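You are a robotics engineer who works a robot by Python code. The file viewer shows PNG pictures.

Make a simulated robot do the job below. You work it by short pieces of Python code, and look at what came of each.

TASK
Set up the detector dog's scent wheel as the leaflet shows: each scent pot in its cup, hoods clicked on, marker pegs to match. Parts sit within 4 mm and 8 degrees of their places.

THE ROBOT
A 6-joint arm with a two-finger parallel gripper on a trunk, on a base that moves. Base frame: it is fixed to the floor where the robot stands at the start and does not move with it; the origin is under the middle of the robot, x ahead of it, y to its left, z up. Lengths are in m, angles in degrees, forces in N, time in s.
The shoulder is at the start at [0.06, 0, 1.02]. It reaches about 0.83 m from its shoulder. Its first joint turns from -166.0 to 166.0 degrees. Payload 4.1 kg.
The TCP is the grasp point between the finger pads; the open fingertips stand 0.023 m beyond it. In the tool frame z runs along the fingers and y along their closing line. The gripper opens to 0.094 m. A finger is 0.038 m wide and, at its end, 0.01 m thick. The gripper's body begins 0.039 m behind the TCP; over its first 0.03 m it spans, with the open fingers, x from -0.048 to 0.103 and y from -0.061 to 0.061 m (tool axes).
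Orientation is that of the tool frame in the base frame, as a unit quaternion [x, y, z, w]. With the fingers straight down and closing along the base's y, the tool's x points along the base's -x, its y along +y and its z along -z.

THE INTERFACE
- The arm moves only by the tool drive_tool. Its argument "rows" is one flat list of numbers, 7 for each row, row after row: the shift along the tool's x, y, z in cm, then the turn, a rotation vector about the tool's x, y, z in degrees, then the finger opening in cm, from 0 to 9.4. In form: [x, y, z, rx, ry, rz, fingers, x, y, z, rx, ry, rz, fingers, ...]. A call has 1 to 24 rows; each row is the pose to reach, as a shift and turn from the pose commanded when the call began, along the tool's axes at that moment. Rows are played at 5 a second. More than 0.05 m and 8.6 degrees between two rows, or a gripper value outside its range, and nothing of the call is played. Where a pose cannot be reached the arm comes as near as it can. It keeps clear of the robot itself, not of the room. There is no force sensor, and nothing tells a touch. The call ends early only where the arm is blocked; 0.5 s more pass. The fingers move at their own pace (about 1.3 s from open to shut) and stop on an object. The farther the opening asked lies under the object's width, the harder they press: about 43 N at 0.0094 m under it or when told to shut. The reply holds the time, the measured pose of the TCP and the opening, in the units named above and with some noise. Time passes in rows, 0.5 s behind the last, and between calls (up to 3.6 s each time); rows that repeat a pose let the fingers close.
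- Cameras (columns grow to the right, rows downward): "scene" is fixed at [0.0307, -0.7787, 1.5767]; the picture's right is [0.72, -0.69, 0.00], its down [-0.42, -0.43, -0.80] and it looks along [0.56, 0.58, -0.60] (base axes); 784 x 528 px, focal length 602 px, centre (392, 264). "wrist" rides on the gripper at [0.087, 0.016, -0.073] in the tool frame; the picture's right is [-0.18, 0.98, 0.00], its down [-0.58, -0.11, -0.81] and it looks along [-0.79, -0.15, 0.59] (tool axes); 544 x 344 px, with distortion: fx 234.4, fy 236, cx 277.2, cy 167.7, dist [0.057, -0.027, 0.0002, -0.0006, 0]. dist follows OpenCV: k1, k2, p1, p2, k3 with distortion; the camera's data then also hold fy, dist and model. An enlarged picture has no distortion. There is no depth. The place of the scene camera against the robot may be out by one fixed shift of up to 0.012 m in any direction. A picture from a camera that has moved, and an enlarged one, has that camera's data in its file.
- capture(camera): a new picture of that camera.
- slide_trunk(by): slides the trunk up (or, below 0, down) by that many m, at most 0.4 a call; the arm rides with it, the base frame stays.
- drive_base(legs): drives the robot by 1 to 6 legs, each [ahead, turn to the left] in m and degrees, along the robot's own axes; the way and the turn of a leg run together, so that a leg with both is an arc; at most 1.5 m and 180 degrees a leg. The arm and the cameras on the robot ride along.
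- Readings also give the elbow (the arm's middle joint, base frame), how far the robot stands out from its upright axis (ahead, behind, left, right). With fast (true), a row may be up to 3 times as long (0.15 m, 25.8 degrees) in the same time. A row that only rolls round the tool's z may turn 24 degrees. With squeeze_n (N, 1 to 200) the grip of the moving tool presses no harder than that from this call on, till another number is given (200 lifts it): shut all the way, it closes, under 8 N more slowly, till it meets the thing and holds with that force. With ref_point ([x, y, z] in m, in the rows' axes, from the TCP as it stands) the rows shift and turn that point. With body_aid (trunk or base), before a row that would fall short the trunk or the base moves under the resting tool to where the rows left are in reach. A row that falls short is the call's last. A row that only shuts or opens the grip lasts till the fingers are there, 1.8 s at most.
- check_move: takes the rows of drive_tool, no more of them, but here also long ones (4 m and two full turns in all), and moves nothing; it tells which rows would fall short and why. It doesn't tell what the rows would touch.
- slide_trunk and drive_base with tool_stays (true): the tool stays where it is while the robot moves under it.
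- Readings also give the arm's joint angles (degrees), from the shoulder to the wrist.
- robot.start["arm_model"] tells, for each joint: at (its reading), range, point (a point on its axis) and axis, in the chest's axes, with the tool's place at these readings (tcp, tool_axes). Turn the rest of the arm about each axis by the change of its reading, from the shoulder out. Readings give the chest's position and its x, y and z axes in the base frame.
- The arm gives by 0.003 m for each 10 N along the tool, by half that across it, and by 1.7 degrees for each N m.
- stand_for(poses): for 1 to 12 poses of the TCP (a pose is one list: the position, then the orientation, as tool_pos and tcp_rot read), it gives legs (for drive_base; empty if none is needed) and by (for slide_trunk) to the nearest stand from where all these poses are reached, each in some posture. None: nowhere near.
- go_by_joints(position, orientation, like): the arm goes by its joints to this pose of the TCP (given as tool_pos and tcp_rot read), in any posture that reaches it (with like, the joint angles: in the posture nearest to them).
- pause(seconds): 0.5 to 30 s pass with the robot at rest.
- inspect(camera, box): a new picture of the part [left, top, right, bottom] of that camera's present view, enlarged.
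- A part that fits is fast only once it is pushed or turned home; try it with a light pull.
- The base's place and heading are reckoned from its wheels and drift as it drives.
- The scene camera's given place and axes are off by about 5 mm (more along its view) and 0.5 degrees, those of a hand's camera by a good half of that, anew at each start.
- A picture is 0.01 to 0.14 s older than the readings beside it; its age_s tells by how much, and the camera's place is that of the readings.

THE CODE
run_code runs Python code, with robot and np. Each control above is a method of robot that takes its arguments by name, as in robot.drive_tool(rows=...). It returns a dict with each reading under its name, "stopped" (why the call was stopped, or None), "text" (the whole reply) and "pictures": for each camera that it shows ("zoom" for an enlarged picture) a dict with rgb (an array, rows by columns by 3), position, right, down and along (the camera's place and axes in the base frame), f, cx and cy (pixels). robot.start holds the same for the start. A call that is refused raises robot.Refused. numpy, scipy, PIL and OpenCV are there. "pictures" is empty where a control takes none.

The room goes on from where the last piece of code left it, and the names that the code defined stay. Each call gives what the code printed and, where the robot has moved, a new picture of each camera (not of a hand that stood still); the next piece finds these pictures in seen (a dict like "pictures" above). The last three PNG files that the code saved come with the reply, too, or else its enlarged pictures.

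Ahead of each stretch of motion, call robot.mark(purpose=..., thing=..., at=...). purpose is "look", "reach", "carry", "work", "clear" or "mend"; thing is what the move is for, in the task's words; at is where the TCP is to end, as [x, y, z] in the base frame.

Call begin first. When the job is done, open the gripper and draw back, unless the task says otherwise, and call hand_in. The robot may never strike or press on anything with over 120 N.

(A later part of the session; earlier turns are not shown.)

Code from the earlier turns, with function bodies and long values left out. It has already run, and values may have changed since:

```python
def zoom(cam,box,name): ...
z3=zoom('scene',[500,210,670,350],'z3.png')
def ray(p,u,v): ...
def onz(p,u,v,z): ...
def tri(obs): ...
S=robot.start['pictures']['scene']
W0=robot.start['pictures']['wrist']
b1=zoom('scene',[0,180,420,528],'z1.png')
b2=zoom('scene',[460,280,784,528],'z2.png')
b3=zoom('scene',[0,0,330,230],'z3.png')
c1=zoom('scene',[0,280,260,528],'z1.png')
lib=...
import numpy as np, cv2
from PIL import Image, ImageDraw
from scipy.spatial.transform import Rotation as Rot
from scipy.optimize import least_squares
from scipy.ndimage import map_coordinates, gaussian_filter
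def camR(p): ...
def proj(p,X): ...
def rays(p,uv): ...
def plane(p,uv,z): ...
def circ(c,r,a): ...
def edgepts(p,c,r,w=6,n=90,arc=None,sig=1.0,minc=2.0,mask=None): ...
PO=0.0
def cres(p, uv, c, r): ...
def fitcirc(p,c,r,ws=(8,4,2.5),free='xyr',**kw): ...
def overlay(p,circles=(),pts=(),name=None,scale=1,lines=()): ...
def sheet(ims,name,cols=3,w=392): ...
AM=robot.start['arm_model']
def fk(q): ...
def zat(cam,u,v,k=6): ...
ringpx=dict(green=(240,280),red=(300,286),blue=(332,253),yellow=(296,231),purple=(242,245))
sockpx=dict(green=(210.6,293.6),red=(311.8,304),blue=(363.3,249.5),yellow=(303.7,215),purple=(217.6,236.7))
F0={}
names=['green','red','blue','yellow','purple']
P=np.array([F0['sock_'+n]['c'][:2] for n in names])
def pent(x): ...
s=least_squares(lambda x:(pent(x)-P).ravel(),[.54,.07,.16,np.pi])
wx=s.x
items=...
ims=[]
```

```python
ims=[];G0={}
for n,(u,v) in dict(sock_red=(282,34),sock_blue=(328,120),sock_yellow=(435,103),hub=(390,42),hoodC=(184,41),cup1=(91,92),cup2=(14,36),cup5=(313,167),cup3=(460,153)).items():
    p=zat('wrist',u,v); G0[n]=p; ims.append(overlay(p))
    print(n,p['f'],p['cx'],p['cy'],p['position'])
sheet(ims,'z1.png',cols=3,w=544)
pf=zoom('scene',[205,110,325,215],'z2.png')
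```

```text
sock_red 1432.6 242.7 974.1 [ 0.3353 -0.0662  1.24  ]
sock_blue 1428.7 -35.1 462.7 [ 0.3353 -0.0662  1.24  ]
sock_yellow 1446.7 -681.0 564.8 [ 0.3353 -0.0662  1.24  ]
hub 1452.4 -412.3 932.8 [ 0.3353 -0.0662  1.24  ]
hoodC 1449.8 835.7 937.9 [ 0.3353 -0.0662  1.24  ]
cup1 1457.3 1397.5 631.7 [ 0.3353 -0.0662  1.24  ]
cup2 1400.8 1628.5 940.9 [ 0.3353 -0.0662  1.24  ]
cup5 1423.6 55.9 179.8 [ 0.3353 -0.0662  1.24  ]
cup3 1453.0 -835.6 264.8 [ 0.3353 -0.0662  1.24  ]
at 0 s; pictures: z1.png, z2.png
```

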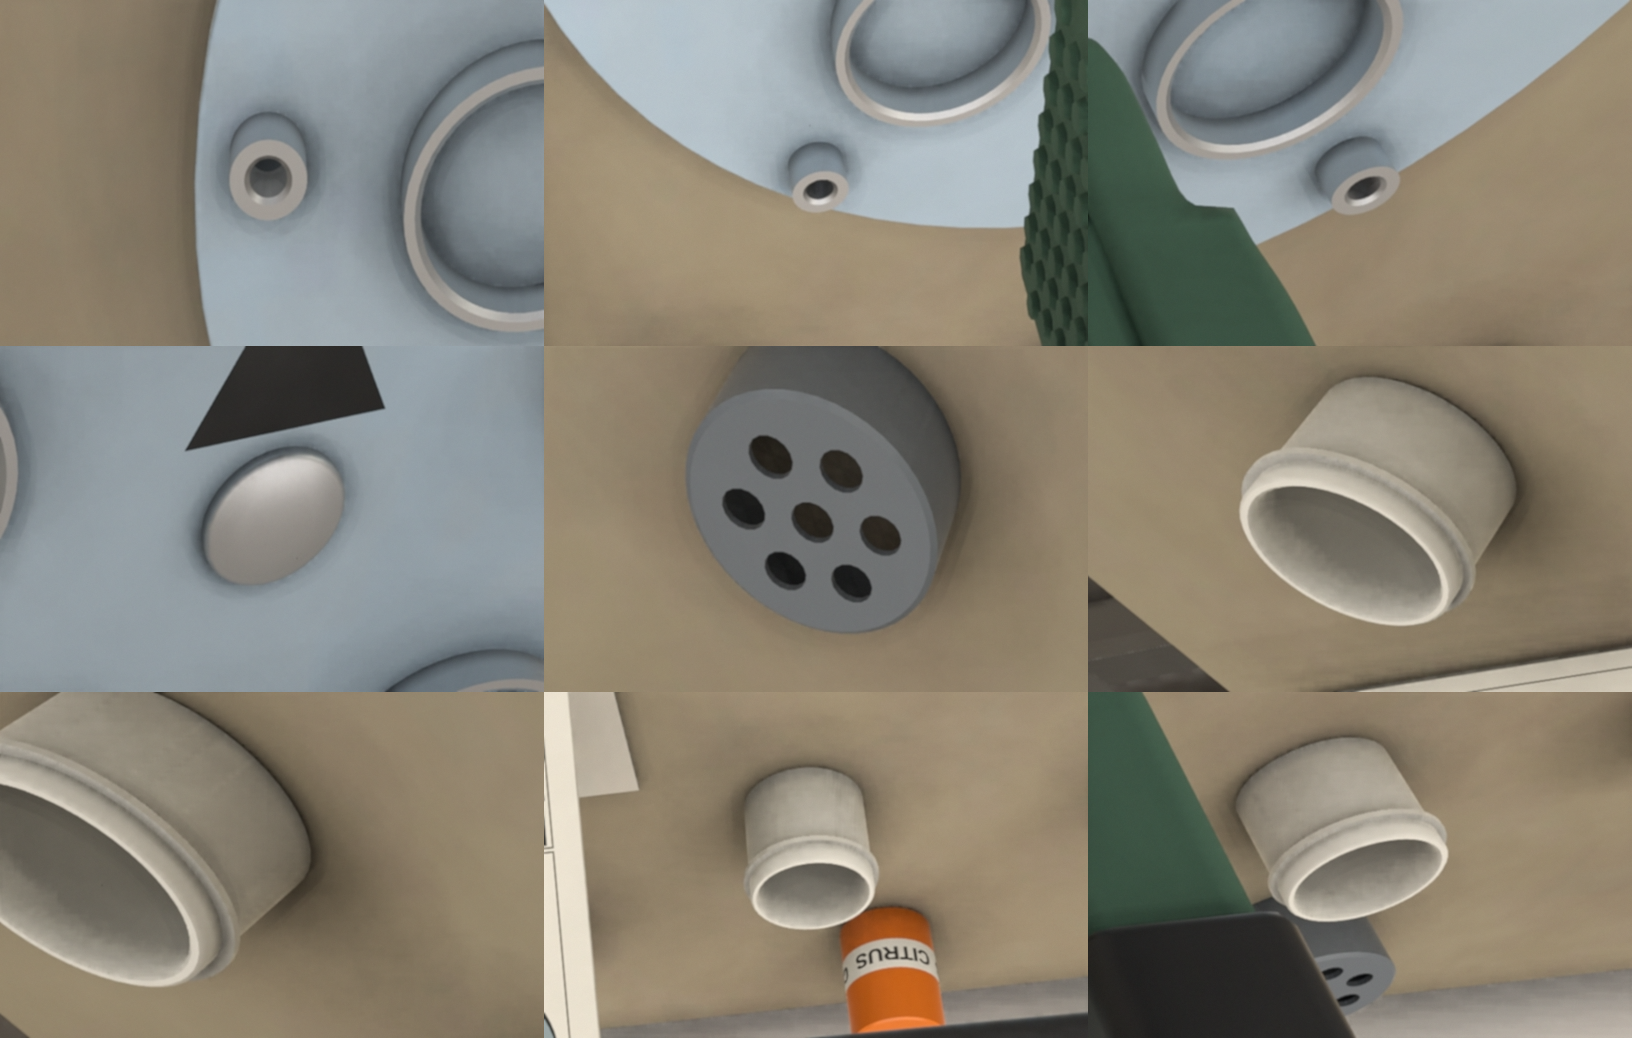

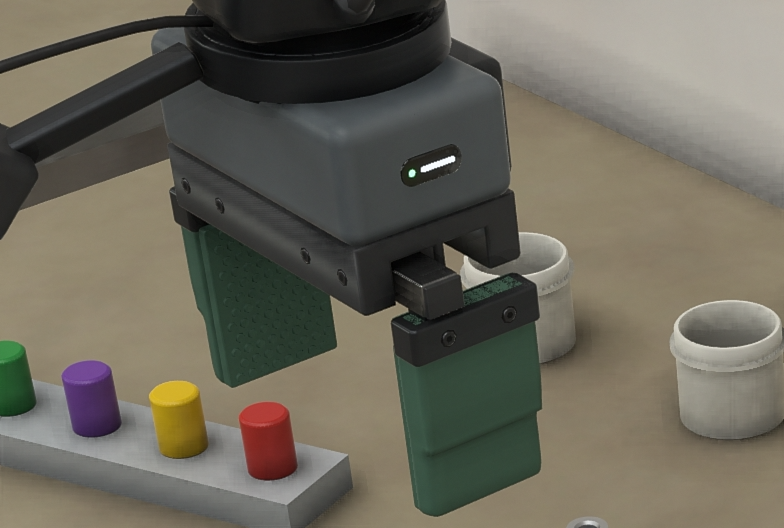

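```python
ims=[]
H0={}
for n,(uv,z,r) in dict(sock_red=((268,180),.87,.009),sock_blue=((276,191),.87,.009),sock_yellow=((277,191),.87,.009),hoodC=((268,176),.868,.0045),cup1=((258,207),.88,.0238),cup5=((268,202),.88,.0238),cup3=((279,187),.88,.0238)).items():
    p=G0[n]; f=fitcirc(p,plane(p,uv,z)[0],r,ws=(5,3,2),n=60); H0[n]=f
    print(n,f['c'],round(f['r'],5),round(f['rms'],2),f['n'],f['N']); ims.append(overlay(p,pts=[f['uv']]).crop((122,72,422,292)))
p=F0['hoodC']['p']; f=fitcirc(p,F0['hoodC']['c'],.0045,ws=(5,3,2),n=50); F0['hoodC']=f; print(f['c'],f['r']);ims.append(overlay(p,pts=[f['uv']]).crop((242,110,542,330)))
for n in ['cup1','cup2','cup3']:
    p=F0[n]['p']; 
    for r0 in [.0233,.0252]:
        f=fitcirc(p,F0[n]['c']+np.array([0,0,0]),r0,ws=(3,2,1.5),sig=.7); print(n,f['c'],f['r'],f['rms'],f['n'],f['N'])
        ims.append(overlay(p,pts=[f['uv']]).crop((242,110,542,330)))
sheet(ims,'z1.png',cols=4,w=450)
```

```text
sock_red [ 0.5045 -0.0915  0.87  ] 0.00965 0.16 60 60
sock_blue [ 0.695  -0.0236  0.87  ] 0.00961 0.17 59 59
sock_yellow [0.6897 0.1792 0.87  ] 0.00962 0.21 60 60
hoodC [ 0.4876 -0.2408  0.868 ] 0.00499 0.14 60 60
cup1 [ 0.545  -0.4527  0.88  ] 0.02457 0.29 49 49
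cup5 [ 0.8543 -0.0692  0.88  ] 0.0253 0.44 46 58
cup3 [0.8506 0.2808 0.88  ] 0.02541 0.46 47 55
[ 0.4802 -0.2401  0.868 ] 0.0047876905307593426
cup1 [ 0.5366 -0.4415  0.88  ] 0.02363771779992599 0.4766994740969534 89 90
cup1 [ 0.5366 -0.4415  0.88  ] 0.02523495928631513 0.4791032828513672 78 84
cup2 [ 0.4288 -0.4716  0.88  ] 0.023693855868471243 0.5630979336749746 89 90
cup2 [ 0.4288 -0.4716  0.88  ] 0.025298327109457966 0.43375027140180217 86 89
cup3 [0.8227 0.2549 0.88  ] 0.02383533085577863 0.39758881253119027 79 86
cup3 [0.8227 0.2549 0.88  ] 0.02383614294803531 0.397580086899549 79 86
at 0 s; pictures: z1.png
```

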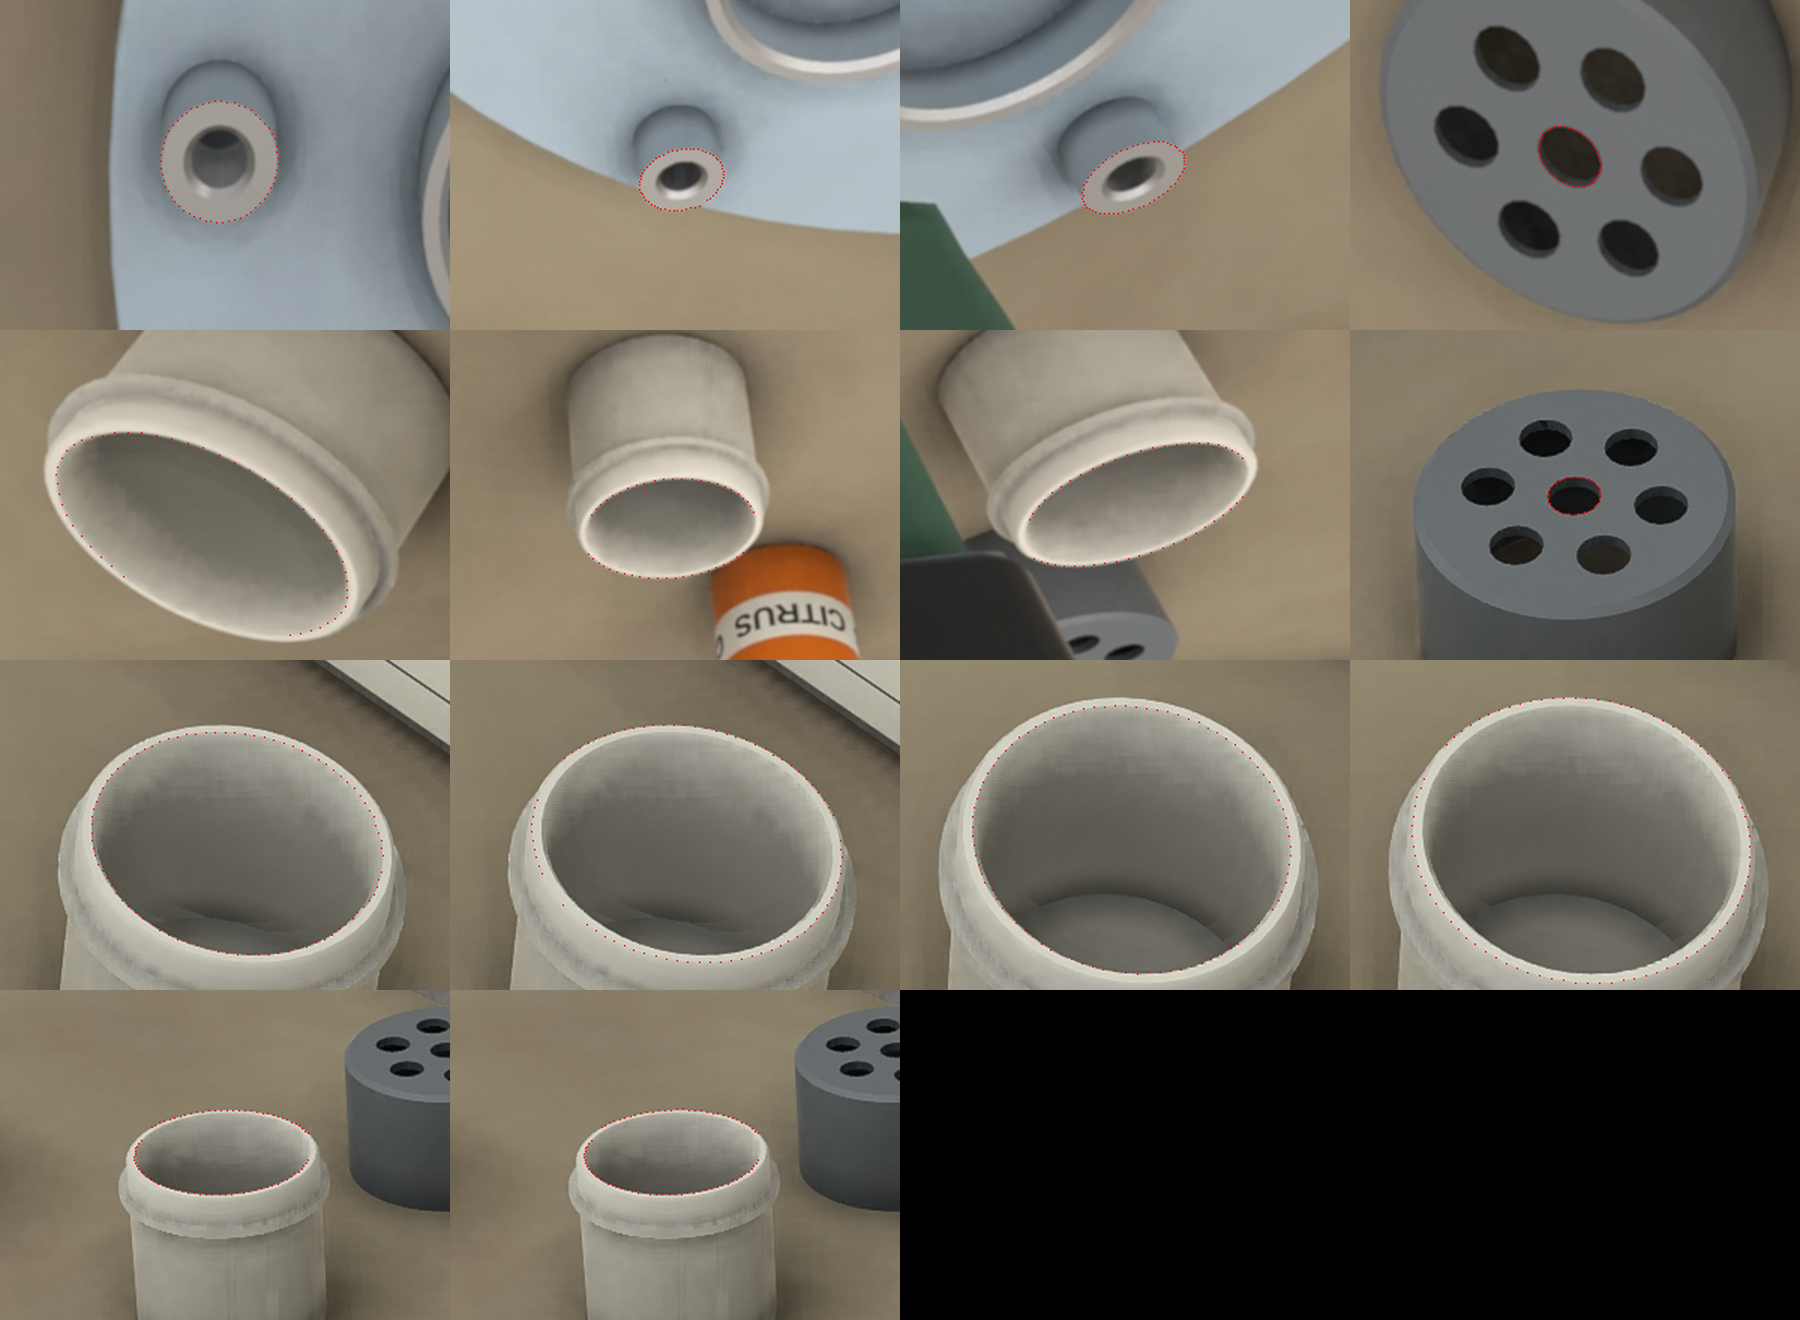

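```python
scr=[zat('wrist',u,v,k=5) for u,v in [(150,234),(200,230),(336,219),(400,215),(180,130),(385,100)]]
sheet([overlay(p) for p in scr],'z1.png',cols=3,w=544)
im=overlay(pf).crop((160,160,560,528)).resize((1200,1104),Image.BICUBIC)
im=Image.fromarray(np.clip(np.array(im)*1.8,0,255).astype(np.uint8)); im.save('z2.png')
```

```text
at 0 s; pictures: z1.png, z2.png
```

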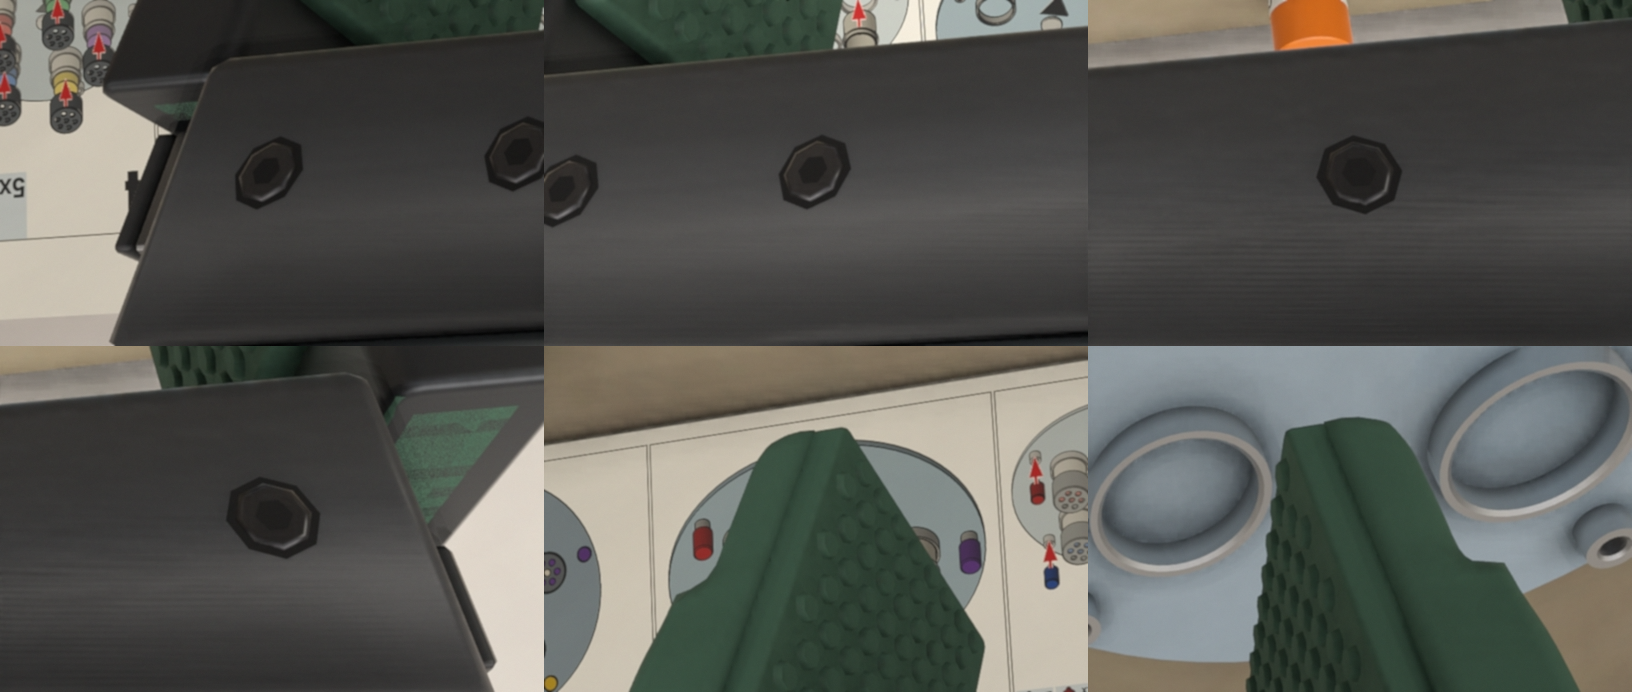

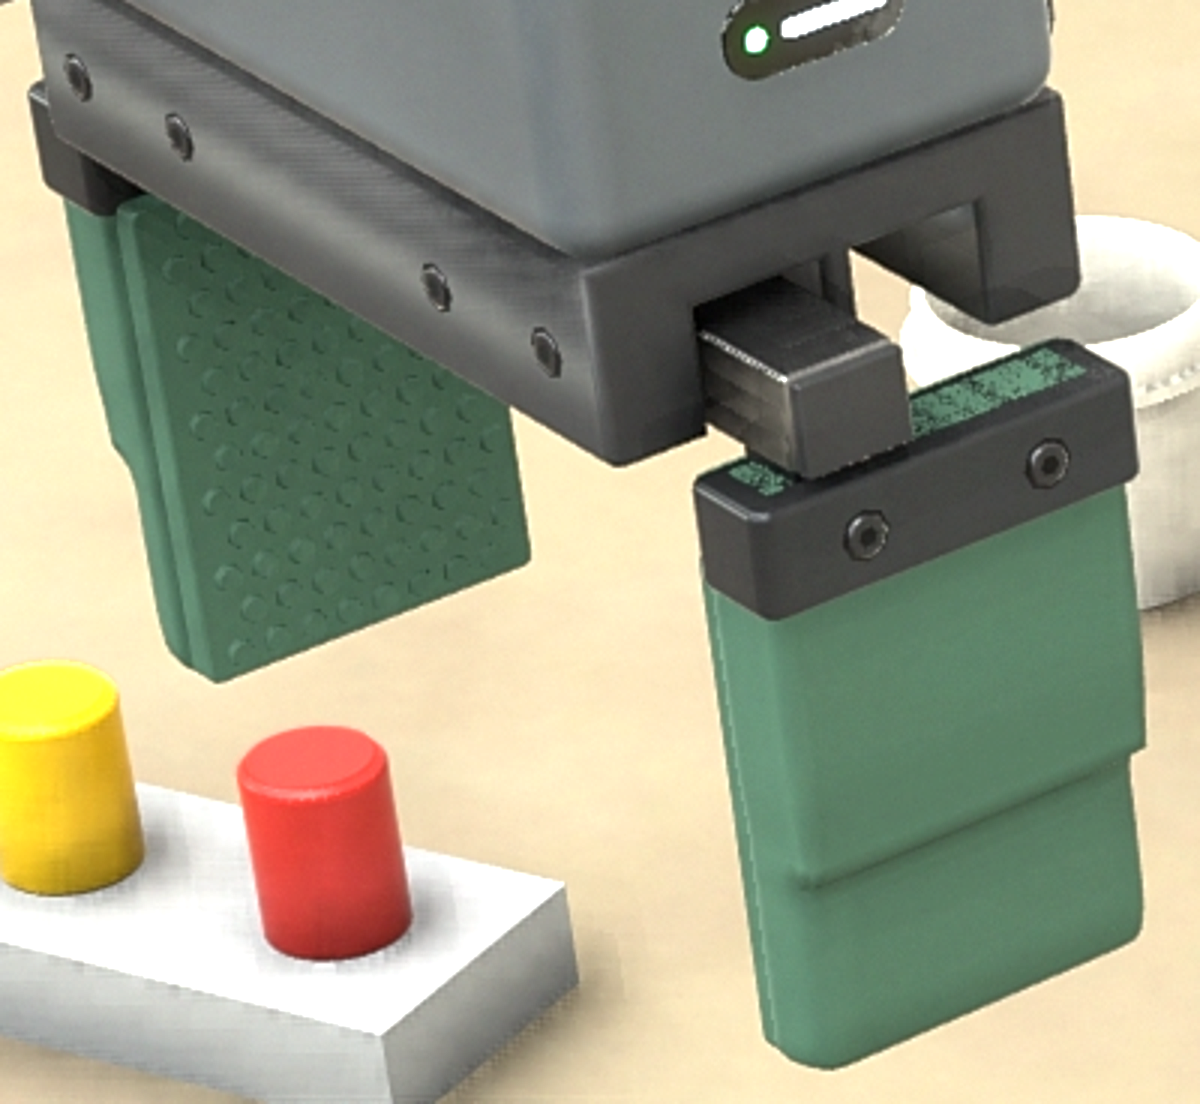

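```python
PO=0.5
lib2 = r'''
from scipy.sparse import lil_matrix
def Rz(a): return np.array([[np.cos(a),-np.sin(a),0],[np.sin(a),np.cos(a),0],[0,0,1]])
def rv(v): return Rot.from_rotvec(v).as_matrix()
class BA:
    def __init__(s):
        s.par={}; s.prior={}; s.obs=[]; s.shots=[]; s.extra=[]
        s.add('sc_p',[0,0,0],0.010); s.add('sc_r',[0,0,0],0.009)
        s.add('wr_p',[0,0,0],0.003); s.add('wr_r',[0,0,0],0.005)
        s.add('wheel',[.545,.072,.165,np.radians(181.3),.875],[.1,.1,.1,.5,.1])
        s.add('screw',[.025,.039,.020,-.046],0.02); s.add('pad',[.019,.0471,.023],[.0005,.0006,.0005])
        s.add('led',[0.005,-0.045,-0.07],0.03)
        s.add('stand0',[0,0,0],1e-6)
        s.zg={}
    def add(s,k,v,sig):
        s.par[k]=np.array(v,float); s.prior[k]=(np.array(v,float),np.ones(len(v))*np.array(sig))
    def shot(s,r,stand):
        s.shots.append(dict(p=np.array(r['tool_pos']),R=Rot.from_quat(r['tcp_rot']).as_matrix(),stand=stand))
        k=len(s.shots)-1; s.add('shot%d'%k,np.zeros(6),[.0003]*3+[.001]*3); return k
    def standT(s,i,P=None):
        P=P or s.par; v=P['stand%d'%i]; R=Rz(v[2]); c=np.array([.55,.07,0]); return R,c-R@c+np.r_[v[:2],0]
    def shotT(s,k,P=None,own=True):
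        P=P or s.par; sh=s.shots[k]; R,t=s.standT(sh['stand'],P); v=P['shot%d'%k]*own; Rn=rv(v[3:])
        return R@Rn, R@(sh['p']-Rn@sh['p']+v[:3])+t
    def cam(s,cam,pos,Rc,k,P=None,own=True):
        P=P or s.par
        if cam=='scene': return pos+P['sc_p'],Rc@rv(P['sc_r'])
        R,t=s.shotT(k,P,own); return R@(pos+s.shots[k]['R']@P['wr_p'])+t,R@Rc@rv(P['wr_r'])
    def fix(s,p,cam,k=None,own=True):
        q=dict(p); pos,R=s.cam(cam,np.array(p['position']),camR(p),k,None,own)
        q.update(position=pos,right=R[:,0],down=R[:,1],along=R[:,2],raw=(np.array(p['position']),camR(p)),cam=cam,shot=k); return q
    def X(s,n,k=None,P=None):
        P=P or s.par
        if n.startswith('sock_'):
            w=P['wheel']; a=w[3]+names.index(n[5:])*2*np.pi/5; return np.array([w[0]+w[2]*np.cos(a),w[1]+w[2]*np.sin(a),w[4]])
        if n.startswith('T:'):
            m=n[2:]
            if m.startswith('scr'): v=P['screw']; x=np.array([v[0],[-v[1],-v[2],v[2],v[1]][int(m[3])],v[3]])
            elif m.startswith('pad'): x=P['pad']*[1 if m[3]=='+' else -1,1 if m[4]=='+' else -1,1]
            else: x=P[m]
            R,t=s.shotT(k,P); sh=s.shots[k]; return R@(sh['p']+sh['R']@x)+t
        return np.r_[P[n],P[s.zg[n]]]
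    def lm(s,n,X,zg):
        s.add(n,X[:2],0.1); s.zg[n]=zg
        if zg not in s.par: s.add(zg,[X[2]],0.05)
    def see(s,p,n,uv,sig=0.7):
        d=rays(p,uv)[0]@camR(p); s.obs.append(dict(cam=p['cam'],raw=p['raw'],shot=p['shot'],n=n,d=d,sig=np.hypot(sig/p['f'],0.00012)))
    def seef(s,f,n,sig=0.7): s.see(f['p'],n,proj(f['p'],f['c'])[0],sig)
    def ores(s,o,P):
        pos,R=s.cam(o['cam'],*o['raw'],o['shot'],P); v=(s.X(o['n'],o['shot'],P)-pos)@R; v=v/np.linalg.norm(v)
        d=o['d']; e1=np.cross([0,1,0],d); e1/=np.linalg.norm(e1); e2=np.cross(d,e1)
        return np.array([v@e1,v@e2])/o['sig']
    def solve(s,show=True,it=6):
        keys=list(s.par); off=dict(zip(keys,np.cumsum([0]+[len(s.par[k]) for k in keys]))); N=sum(len(s.par[k]) for k in keys)
        class Tr(dict):
            def __getitem__(t,k): t.used.add(k); return dict.__getitem__(t,k)
        for _ in range(it):
            A=np.zeros((N,N)); b=np.zeros(N)
            for k in keys:
                m,sg=s.prior[k]; i=off[k]+np.arange(len(m)); A[i,i]+=1/sg**2; b[i]-=(s.par[k]-m)/sg**2
            for fn in [(lambda P,o=o:s.ores(o,P)) for o in s.obs]+s.extra:
                T=Tr(s.par); T.used=set(); r=np.atleast_1d(fn(T)); J=[];idx=[]
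                for k in T.used:
                    for j in range(len(s.par[k])):
                        Q=dict(s.par); v=Q[k].copy(); v[j]+=1e-6; Q[k]=v; J.append((fn(Q)-r)/1e-6); idx.append(off[k]+j)
                J=np.array(J).reshape(len(idx),-1); w=1/max(1,np.linalg.norm(r)/2.5) if _>0 or it<4 else 1
                A[np.ix_(idx,idx)]+=w*J@J.T; b[idx]-=w*J@r
            dx=np.linalg.solve(A,b)
            for k in keys: s.par[k]=s.par[k]+dx[off[k]:off[k]+len(s.par[k])]
            if abs(dx).max()<2e-6: break
        C=np.sqrt(np.diag(np.linalg.inv(A))); s.sd={k:C[off[k]:off[k]+len(s.par[k])] for k in keys}
        R=[s.ores(o,s.par) for o in s.obs]
        if show:
            print('rms',np.sqrt(np.mean(np.square(R))).round(2),'bad',[(o['cam'],o['shot'],o['n'],r.round(1).tolist()) for o,r in zip(s.obs,R) if np.linalg.norm(r)>3])
    def show(s,*ks):
        for k in ks or [k for k in s.par if not k.startswith('shot')]: print(k,s.par[k],'+-',s.sd[k])
'''
open('lib2.py','w').write(lib2); exec(lib2)
B=BA(); k0=B.shot(robot.start,0)
def raw(p,cam,k=None):
    q=dict(p); q.update(raw=(np.array(p['position']),camR(p)),cam=cam,shot=k); return q
def refit(f,cam,k,**kw):
    return fitcirc(raw(f['p'],cam,k),f['c'],f['r'],ws=(2,1.5),**kw)
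for n in names: B.seef(refit(F0['sock_'+n],'scene',k0),'sock_'+n,0.4)
for n in ['red','blue','yellow']: B.seef(refit(H0['sock_'+n],'wrist',k0),'sock_'+n,0.4)
B.lm('hoodC',[.48,-.24,.87],'z_hood'); B.seef(refit(F0['hoodC'],'scene',k0),'hoodC',.4); B.seef(refit(H0['hoodC'],'wrist',k0),'hoodC',.4)
for n in ['cup1','cup2','cup3']:
    B.lm(n,F0[n]['c'],'z_cup'); f=fitcirc(raw(F0[n]['p'],'scene',k0),F0[n]['c'],.0233,ws=(3,2,1.5),sig=.7); B.seef(f,n,1.0 if n!='cup3' else 2.5)
B.seef(refit(H0['cup1'],'wrist',k0),'cup1',1.0); B.seef(refit(H0['cup3'],'wrist',k0),'cup3',2.5)
B.lm('cup5',H0['cup5']['c'],'z_cup'); B.seef(refit(H0['cup5'],'wrist',k0),'cup5',2.5)
for p,n,uv,sg in [(scr[0],'T:scr0',(269,173),1.5),(scr[1],'T:scr1',(271,172),1.5),(scr[2],'T:scr2',(271,174),1.5),(scr[3],'T:scr3',(273,172),1.5),(scr[4],'T:pad+-',(305,82),3),(scr[4],'T:pad--',(442,299),4),(scr[5],'T:pad++',(196,84),3)]:
    B.see(raw(p,'wrist',k0),n,np.array(uv)+.5,sg)
for n,uv,sg in [('T:scr3',(77,77),1),('T:scr2',(179,137),1),('T:scr1',(436,287),1),('T:scr0',(546,352),1),('T:pad++',(218,684),1.5),('T:pad-+',(531,564),1.5),('T:led',(756,40),.5)]:
    B.see(raw(pf,'scene',k0),n,(np.array(uv)+.5)/3+160,sg)
B.solve(); B.show()
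```

```text
rms 0.2 bad []
sc_p [-0.0071  0.0094  0.0029] +- [0.0037 0.0058 0.0036]
sc_r [ 0.012   0.0027 -0.0014] +- [0.0009 0.0022 0.0015]
wr_p [ 0.0065 -0.0008 -0.0024] +- [0.0008 0.0002 0.0009]
wr_r [-0.0037 -0.002   0.0006] +- [0.0014 0.0021 0.0014]
wheel [0.5309 0.0613 0.1589 3.1675 0.9025] +- [0.0013 0.0014 0.0013 0.0025 0.0024]
screw [ 0.026   0.0388  0.0213 -0.047 ] +- [0.0005 0.0004 0.0002 0.0008]
pad [0.0184 0.047  0.0231] +- [0.0003 0.0004 0.0005]
led [ 0.0042 -0.0445 -0.0718] +- [0.0143 0.0233 0.0124]
stand0 [ 0. -0.  0.] +- [0. 0. 0.]
hoodC [ 0.475  -0.2341] +- [0.001  0.0013]
z_hood [0.8887] +- [0.0025]
cup1 [ 0.5284 -0.434 ] +- [0.0016 0.0029]
z_cup [0.9028] +- [0.0025]
cup2 [ 0.4212 -0.4643] +- [0.0012 0.0032]
cup3 [0.8186 0.2603] +- [0.004  0.0036]
cup5 [ 0.8224 -0.0712] +- [0.0042 0.0016]
at 0 s; pictures: none, as the robot has not moved
```

```python
def fixs(p): return B.fix(p,'scene',k0)
Sx=fixs(S)
# heights from bottom arcs
def bottom(f,ztop,r,dz0):
    p=fixs(f['p']); c=plane(p,proj(f['p'],f['c']),ztop)[0]
    az=np.degrees(np.arctan2(p['position'][1]-c[1],p['position'][0]-c[0]))
    g=fitcirc(p,c-[0,0,dz0],r,ws=(8,4,2),free='zr',arc=(az-85,az+85),n=60)
    return c,g
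ims=[]
for n,zt,r,dz in [('cup1',.9028,.0255,.05),('cup2',.9028,.0255,.05),('cup3',.9028,.0255,.05),('hoodC',.8887,.0295,.036),('red',.914,.0215,.061),('blue',.914,.0215,.061),('sock_red',.9025,.0088,.016)]:
    c,g=bottom(F0[n],zt,r,dz); print(n,c,g['c'],round(g['r'],4),'h',round(c[2]-g['c'][2],4),g['n'],g['N']); ims.append(overlay(g['p'],pts=[g['uv']]).crop((222,94,562,474)))
sheet(ims,'z1.png',cols=4,w=340)
zt=0.853
for n,uv in dict(tab_near_left=(54,201),tab_far_right=(700,321),leaf_bl=(382,305),leaf_br=(577,437),foot=(637,374)).items(): print(n,plane(Sx,uv,zt)[0])
print('edge',plane(fixs(b1),[(80,33),(615,527)],zt),plane(fixs(b2),[(232,527),(607,84)],zt))
print('right table',plane(fixs(b2),[(583,527),(775,213)],zt))
def tri2(obs):
    A=np.zeros((3,3));b=np.zeros(3);L=[]
    for p,uv in obs:
        o=p['position'];d=rays(p,uv)[0];M=np.eye(3)-np.outer(d,d);A+=M;b+=M@o;L.append((o,M))
    X=np.linalg.solve(A,b); return X,[round(float(np.linalg.norm(M@(X-o))),4) for o,M in L]
Wx=B.fix(W0,'wrist',k0)
print('leaf top',tri2([(Sx,(669,255)),(Wx,(79.5,265))]),'bl',tri2([(Sx,(382,305)),(Wx,(268.5,94))]),'br',tri2([(Sx,(577,437)),(Wx,(79.5,122))]))
for z in [.84,.86,.88]: print(z,plane(fixs(c1),[(333,303),(172,101)],z))
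for z in [.76,.78,.80]: print(z,plane(fixs(c1),[(358,370)],z))
print('plum',plane(fixs(z3),(614,404),.914))
```

```text
cup1 [ 0.5287 -0.4339  0.9028] [ 0.5287 -0.4339  0.8535] 0.0256 h 0.0493 60 60
cup2 [ 0.4221 -0.4639  0.9028] [ 0.4221 -0.4639  0.8529] 0.0254 h 0.0499 56 60
cup3 [0.8187 0.2609 0.9028] [0.8187 0.2609 0.8539] 0.0256 h 0.0489 60 60
hoodC [ 0.4749 -0.2338  0.8887] [ 0.4749 -0.2338  0.8531] 0.029 h 0.0356 60 60
red [0.3967 0.3952 0.914 ] [0.3967 0.3952 0.8504] 0.0208 h 0.0636 40 56
blue [0.8236 0.0911 0.914 ] [0.8236 0.0911 0.8504] 0.0204 h 0.0636 36 56
sock_red [ 0.4858 -0.0907  0.9025] [ 0.4858 -0.0907  0.8885] 0.0088 h 0.014 60 60
tab_near_left [0.311  0.6882 0.853 ]
tab_far_right [ 0.9993 -0.5673  0.853 ]
leaf_bl [ 0.6126 -0.1343  0.853 ]
leaf_br [ 0.6135 -0.5528  0.853 ]
foot [ 0.7946 -0.5521  0.853 ]
edge [[ 0.3074  0.6865  0.853 ]
 [ 0.3315 -0.4774  0.853 ]] [[ 0.4417 -0.5837  0.853 ]
 [ 1.0046 -0.5666  0.853 ]]
right table [[ 0.5943 -0.7303  0.853 ]
 [ 0.9499 -0.7196  0.853 ]]
leaf top (array([ 0.7526, -0.5528,  1.1138]), [0.0006, 0.0006]) bl (array([ 0.6091, -0.1377,  0.8566]), [0.0005, 0.0005]) br (array([ 0.6072, -0.5546,  0.8582]), [0.0016, 0.0016])
0.84 [[ 0.1828 -0.0874  0.84  ]
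 [ 0.184   0.2099  0.84  ]]
0.86 [[ 0.1785 -0.1058  0.86  ]
 [ 0.1796  0.1834  0.86  ]]
0.88 [[ 0.1742 -0.1242  0.88  ]
 [ 0.1753  0.1569  0.88  ]]
0.76 [[ 0.1841 -0.0861  0.76  ]]
0.78 [[ 0.1802 -0.1028  0.78  ]]
0.8 [[ 0.1763 -0.1194  0.8   ]]
plum [[ 0.859  -0.5147  0.914 ]]
at 0 s; pictures: z1.png
```

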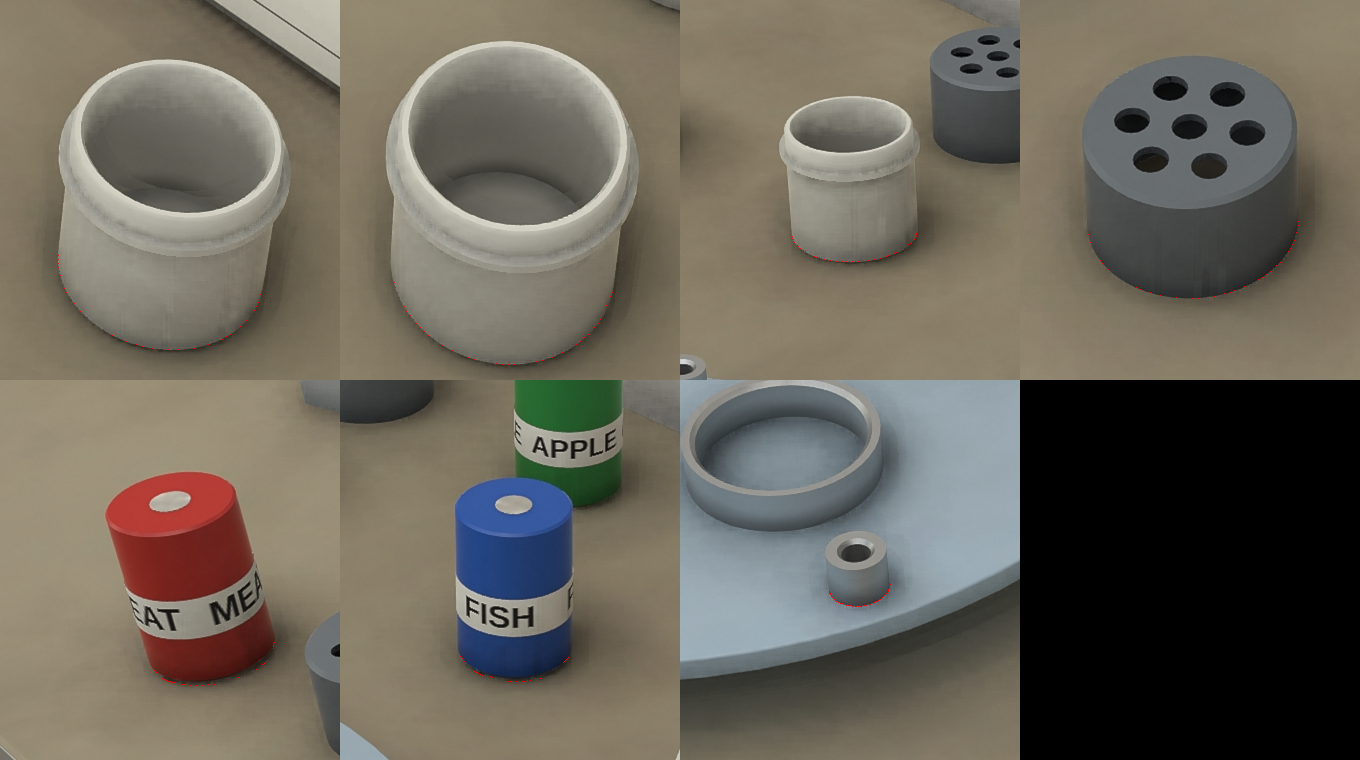

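```python
lib3 = r'''
R0=np.diag([-1.,1,-1])
def RT(yaw,tilt=0): return Rz(np.radians(yaw))@R0@rv([0,-np.radians(tilt),0])
ST=dict(stand=0,cp=None,cR=None,last=None,open=9.4,yaw=0.,tilt=0.)
def note(r):
    ST['last']=r; return r
def w2o(p,R):
    Rs,t=B.standT(ST['stand']); return Rs.T@(np.array(p)-t),Rs.T@R
def o2w(p,R):
    Rs,t=B.standT(ST['stand']); return Rs@np.array(p)+t,Rs@R
def meas(r=None):
    r=r or ST['last']; return o2w(r['tool_pos'],Rot.from_quat(r['tcp_rot']).as_matrix())
def cmd(): return o2w(ST['cp'],ST['cR'])
def resync():
    r=ST['last']; ST['cp']=np.array(r['tool_pos']); ST['cR']=Rot.from_quat(r['tcp_rot']).as_matrix()
def path(wps,v=0.22,w=38,acc=0.45,rad=0.04,vend=None):
    # wps: (pos, yaw, tilt, opening); None = interpolate along the way. Returns one sample per row.
    P=[cmd()[0]]+[np.array(x[0],float) for x in wps]
    A=np.array([[ST['yaw'],ST['tilt'],ST['open']]]+[[np.nan if y is None else y for y in (list(x[1:])+[None]*3)[:3]] for x in wps],float)
    L=np.r_[0,np.cumsum([max(np.linalg.norm(b-a),1e-5) for a,b in zip(P,P[1:])])]
    for j in range(3):
        ok=~np.isnan(A[:,j]); A[:,j]=np.interp(L,L[ok],A[ok,j])
    V=np.c_[np.array(P),A]; D=[V[0]]
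    for i in range(1,len(V)):
        if i<len(V)-1:
            la,lb=L[i]-L[i-1],L[i+1]-L[i]; ri=rad[i-1] if np.ndim(rad) else rad
            fa=min(ri/la,0.5 if i>1 else 0.75); fb=min(ri/lb,0.5 if i<len(V)-2 else 0.75)
            a=V[i]+(V[i-1]-V[i])*fa; b=V[i]+(V[i+1]-V[i])*fb
            D+=list(np.linspace(D[-1],a,30)[1:]); D+=[(1-t)**2*a+2*t*(1-t)*V[i]+t*t*b for t in np.linspace(0,1,30)[1:]]
        else: D+=list(np.linspace(D[-1],V[i],60)[1:])
    D=np.array(D); d=np.diff(D,axis=0)
    ds=np.maximum(np.linalg.norm(d[:,:3],axis=1),np.linalg.norm(d[:,3:5],axis=1)/w*v)+1e-9; s=np.r_[0,np.cumsum(ds)]
    sg=np.linspace(0,s[-1],400); sm=(sg[1:]+sg[:-1])/2
    vel=np.minimum(v,np.minimum(np.sqrt(2*acc*sm),np.sqrt(2*acc*0.7*(s[-1]-sm))))
    if vend: vel=np.minimum(vel,vend[0]+np.maximum(0,s[-1]-sm-vend[1])*4)
    t=np.r_[0,np.cumsum(np.diff(sg)/vel)]; n=max(1,int(np.ceil(t[-1]/0.2)))
    sq=np.interp(np.arange(1,n+1)*t[-1]/n,t,sg)
    return np.array([np.interp(sq,s,D[:,j]) for j in range(6)]).T
def rows_of(T):
    out=[]
    for x in T:
        p,R=w2o(x[:3],RT(x[3],x[4]))
        out+=list(ST['cR'].T@(p-ST['cp'])*100)+list(np.degrees(Rot.from_matrix(ST['cR'].T@R).as_rotvec()))+[float(np.clip(x[5],0,9.4))]
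    return [round(float(x),4) for x in out]
def play(T,**kw):
    T=np.atleast_2d(T); n=int(np.ceil(len(T)/24))
    for C in np.array_split(T,n):
        r=note(robot.drive_tool(rows=rows_of(C),**kw))
        x=C[-1]; ST['cp'],ST['cR']=w2o(x[:3],RT(x[3],x[4])); ST.update(yaw=x[3],tilt=x[4],open=x[5])
        if r['stopped']: print('STOPPED',r['text']); resync(); raise RuntimeError('stopped')
    rep(); return r
def rep():
    r=ST['last']; p,R=meas(); cp,cR=cmd()
    print('t',r['t'],'tcp',p,'err mm',((p-cp)*1000).round(1),'rot',np.degrees(Rot.from_matrix(R@cR.T).as_rotvec()).round(2),'open',r['opening'],'q',r['joint angles'],'chest z',r['chest position'][2])
def hold(op,n=1): return np.array([np.r_[cmd()[0],ST['yaw'],ST['tilt'],op]]*n)
def chest(r=None):
    r=r or ST['last']; return o2w(r['chest position'],np.array(r['chest axes']).T)
QL=np.array(AM['range']); JI=[0,1,3,4,5,6]
def ik(p,R,q0,ch=None):
    cp,cR=ch or chest(); p=cR.T@(np.array(p)-cp); R=cR.T@R
    def f(x):
        q=np.zeros(7);q[JI]=x; a,b,_=fk(q); return np.r_[(a-p)*1000,Rot.from_matrix(b@R.T).as_rotvec()*200]
    lo,hi=QL[JI,0].copy(),QL[JI,1].copy(); lo[2]=13.5
    s=least_squares(f,np.clip(np.array(q0)[JI],lo+.01,hi-.01),bounds=(lo,hi),xtol=1e-5,ftol=1e-5); q=np.zeros(7); q[JI]=s.x
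    return q,np.linalg.norm(s.fun),fk(q)[2]@cR.T+cp
def plan(T,step=2):
    q=ST['last']['joint angles']
    for i,x in enumerate(T):
        q,e,pts=ik(x[:3],RT(x[3],x[4]),q)
        if i%step==0 or i==len(T)-1 or e>1: print(i,x.round(3),q.round(0),round(e,1))
def mark(purpose,thing,at): robot.mark(purpose=purpose,thing=thing,at=[round(float(x),4) for x in at])
'''
open('lib3.py','w').write(lib3); exec(lib3)
note(robot.start); ST['cp']=np.array(robot.start['tool_pos']); ST['cR']=R0.copy()
for n,yaw in [('cup2',-45),('cup1',-40)]:
    c=B.X(n)
    T=path([(np.r_[c[:2],1.03],yaw,0,8.0),(np.r_[c[:2],0.897],yaw,0,8.0)])
    plan(T,6); print(robot.check_move(rows=rows_of(T))['text'])
```

```text
0 [ 0.422 -0.094  1.163 -1.205  0.     9.363] [ 14.  -0.   0.  95.  -0.  85. -13.] 0.0
6 [  0.421  -0.322   1.081 -28.192   0.      8.523] [ 42.  21.   0.  81.  -0.  77. -13.] 0.0
12 [  0.421  -0.464   0.925 -45.      0.      8.   ] [52. 50.  0. 62. -0. 68. -7.] 0.0
14 [  0.421  -0.464   0.897 -45.      0.      8.   ] [52. 52.  0. 63. -0. 65. -7.] 0.0
every row is in reach
0 [ 0.425 -0.093  1.163 -1.065  0.     9.363] [ 14.   0.   0.  94.  -0.  85. -13.] 0.0
6 [  0.489  -0.305   1.08  -25.291   0.      8.515] [ 35.  30.   0.  68.  -0.  81. -10.] 0.0
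10 [  0.528  -0.434   0.995 -39.981   0.      8.001] [43. 70.  0. 14. -0. 96. -3.] 2.5
12 [  0.528  -0.434   0.924 -40.      0.      8.   ] [43. 66.  0. 32. -0. 82. -3.] 0.0
14 [  0.528  -0.434   0.897 -40.      0.      8.   ] [43. 67.  0. 35. -0. 78. -3.] 0.0
would fall short: row 11 (row 11: the arm is stretched; short by 0.011 m and 0.0 degrees; another posture of the arm reaches the last pose; with body_aid the robot looks for a place from which the rows are in reach)
at 0 s; pictures: scene, wrist
```

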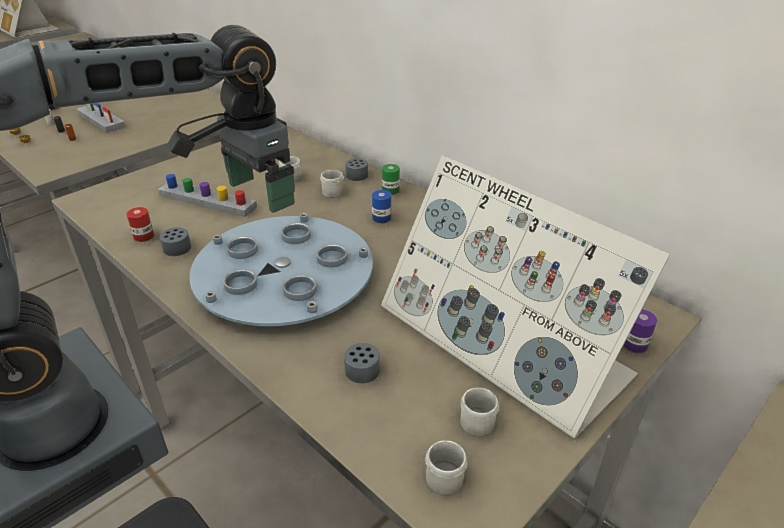

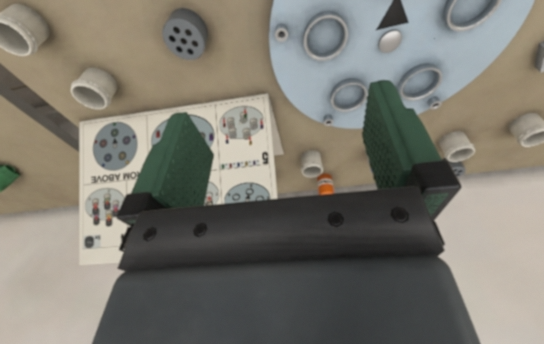

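```python
c=B.X('cup2')
mark('reach','cup',np.r_[c[:2],0.897])
T=path([(np.r_[c[:2],1.03],-45,0,8.0),(np.r_[c[:2],0.955],-45,0,8.0)],rad=0.08)
r=play(T)
def newshot():
    global K,SC,WR
    r=robot.capture(camera='wrist')
    rr=r if 'tool_pos' in r else ST['last']
    K=B.shot(rr,ST['stand']); WR=B.fix(r['pictures']['wrist'],'wrist',K); SC=B.fix(S,'scene',K)
    return rr
rr=newshot(); print(rr['text'])
```

```text
t 3.2 tcp [ 0.421  -0.4654  0.9559] err mm [-0.2 -1.1  0.9] rot [-0.02  0.26  0.08] open 0.0812 q [52.2, 48.4, 0.0, 59.4, -0.2, 72.4, -7.2] chest z 1.0197
t: 3.2
tool_pos: [0.421, -0.4654, 0.9559]
tcp_rot: [0.382, 0.924, -0.001, -0.002]
opening: 0.0812
joint angles: [52.2, 48.4, 0.0, 59.4, -0.2, 72.4, -7.2]
elbow: [0.2161, -0.2031, 1.2007]
joints allow a turn about the tool's z of: [180.0, -160.0]
trunk travel left (down, up): [-0.45, 0.14]
robot x, y, heading: [-0.0004, 0.0, 0.1]
stands out: [0.474, 0.255, 0.274, 0.519]
chest position: [-0.0006, -0.0008, 1.0197]
chest axes: [[1.0, 0.0, -0.0001], [0.0, 1.0, 0.0], [0.0001, 0.0, 1.0]]
at 3 s; pictures: scene, wrist
```

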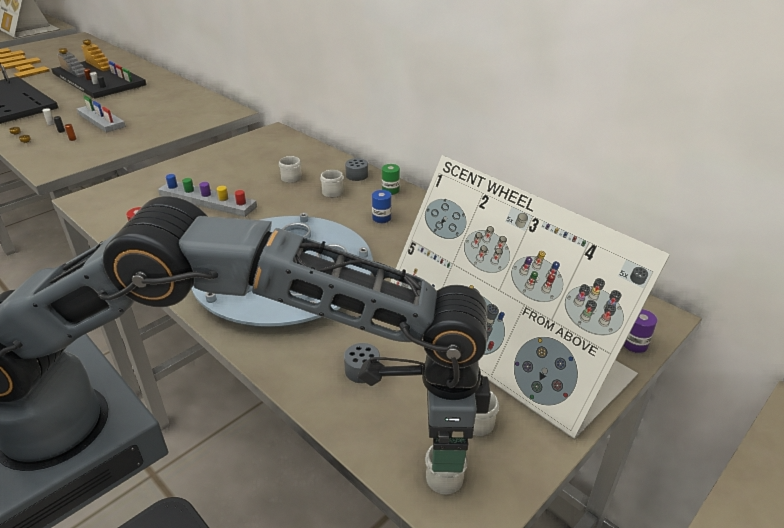

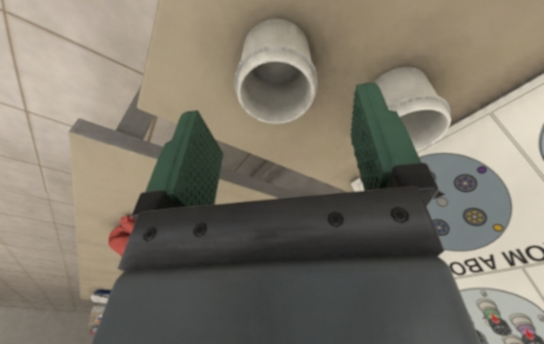

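```python
def zoomon(cam,X,size):
    # enlarged picture round the world point X; size = half width of interest in m
    p=SC if cam=='scene' else WR; W,H=(784,528) if cam=='scene' else (544,344)
    X=np.array(X); 
    if (X-p['position'])@p['along']<0.01: return None
    if ((X-p['position'])@p['along'])/np.linalg.norm(X-p['position'])<0.5: return None
    u,v=proj(p,X)[0]
    if not(0<u<W and 0<v<H): return None
    q=proj(p,np.array([X+size*np.array(e) for e in [(1,0,0),(-1,0,0),(0,1,0),(0,-1,0),(.7,.7,0),(-.7,.7,0),(.7,-.7,0),(-.7,-.7,0)]]))
    k=min(6,W/(2*abs(q[:,0]-u).max()),H/(2*abs(q[:,1]-v).max())); k=max(k,1.01)
    return B.fix(zat(cam,u,v,k),cam,K)
IMS=[]
def crop(p,f=None,X=None,half=None,circles=()):
    im=overlay(p,pts=[f['uv']] if f else [],circles=circles); c=proj(p,f['c'] if f else X)[0]
    if half is None: half=max(60,1.25*abs(proj(p,circ(f['c'],f['r'],np.linspace(0,6.28,20)))-c).max())
    return im.crop((int(c[0]-half),int(c[1]-half),int(c[0]+half),int(c[1]+half))).resize((330,330),Image.BICUBIC)
def mcirc(cam,X,r,ws=(6,3,2),size=None,**kw):
    p=zoomon(cam,X,size or r*1.5+0.003)
    if p is None: return None
    f=fitcirc(p,X,r,ws=ws,**kw)
    if f is None: IMS.append(crop(p,X=X,half=100)); return None
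    IMS.append(crop(p,f)); return f
def pf_(n,f,X): print(n,f['c'],'d mm',((f['c']-X)*1000).round(1),'r',round(f['r'],5),'rms',round(f['rms'],2),f['n'],f['N'])
def flush(name='z1.png',cols=5):
    global IMS
    if IMS: sheet(IMS,name,cols=min(cols,len(IMS)),w=330)
    IMS=[]
def led(add=True):
    X=B.X('T:led',K); p=zoomon('scene',X,0.02)
    if p is None: return
    u,v=proj(p,X)[0]; a=p['rgb'].astype(float); yy,xx=np.mgrid[:a.shape[0],:a.shape[1]]
    m=((a[...,1]>200)&(a[...,1]-a[...,0]>12)&(np.hypot(xx-u,yy-v)<60)).astype(np.uint8)
    n,lab,st,ce=cv2.connectedComponentsWithStats(cv2.morphologyEx(m,cv2.MORPH_CLOSE,np.ones((5,5),np.uint8)))
    if n<2: print('no led'); IMS.append(crop(p,X=X,half=70)); return
    i=1+np.argmin(np.hypot(*(ce[1:]-[u,v]).T)); c=ce[i]+0.5
    print('led off px',(c-[u,v]).round(1),'area',st[i,4]); IMS.append(overlay(p,pts=[c]).crop((int(c[0])-50,int(c[1])-50,int(c[0])+50,int(c[1])+50)).resize((330,330),Image.BICUBIC))
    if add: B.see(p,'T:led',c,0.7)
X=B.X('cup2'); f2=mcirc('wrist',X,.0233,ws=(10,4,2)); pf_('cup2',f2,X)
overlay(f2['p'],pts=[f2['uv']],circles=[(X,.0233)],name='z2.png')
led(False)
flush()
```

```text
cup2 [ 0.4201 -0.4654  0.9028] d mm [-1.1 -1.1  0. ] r 0.02319 rms 0.57 24 41
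led off px [-29.2 -12.7] area 55
at 3 s; pictures: z2.png, z1.png
```

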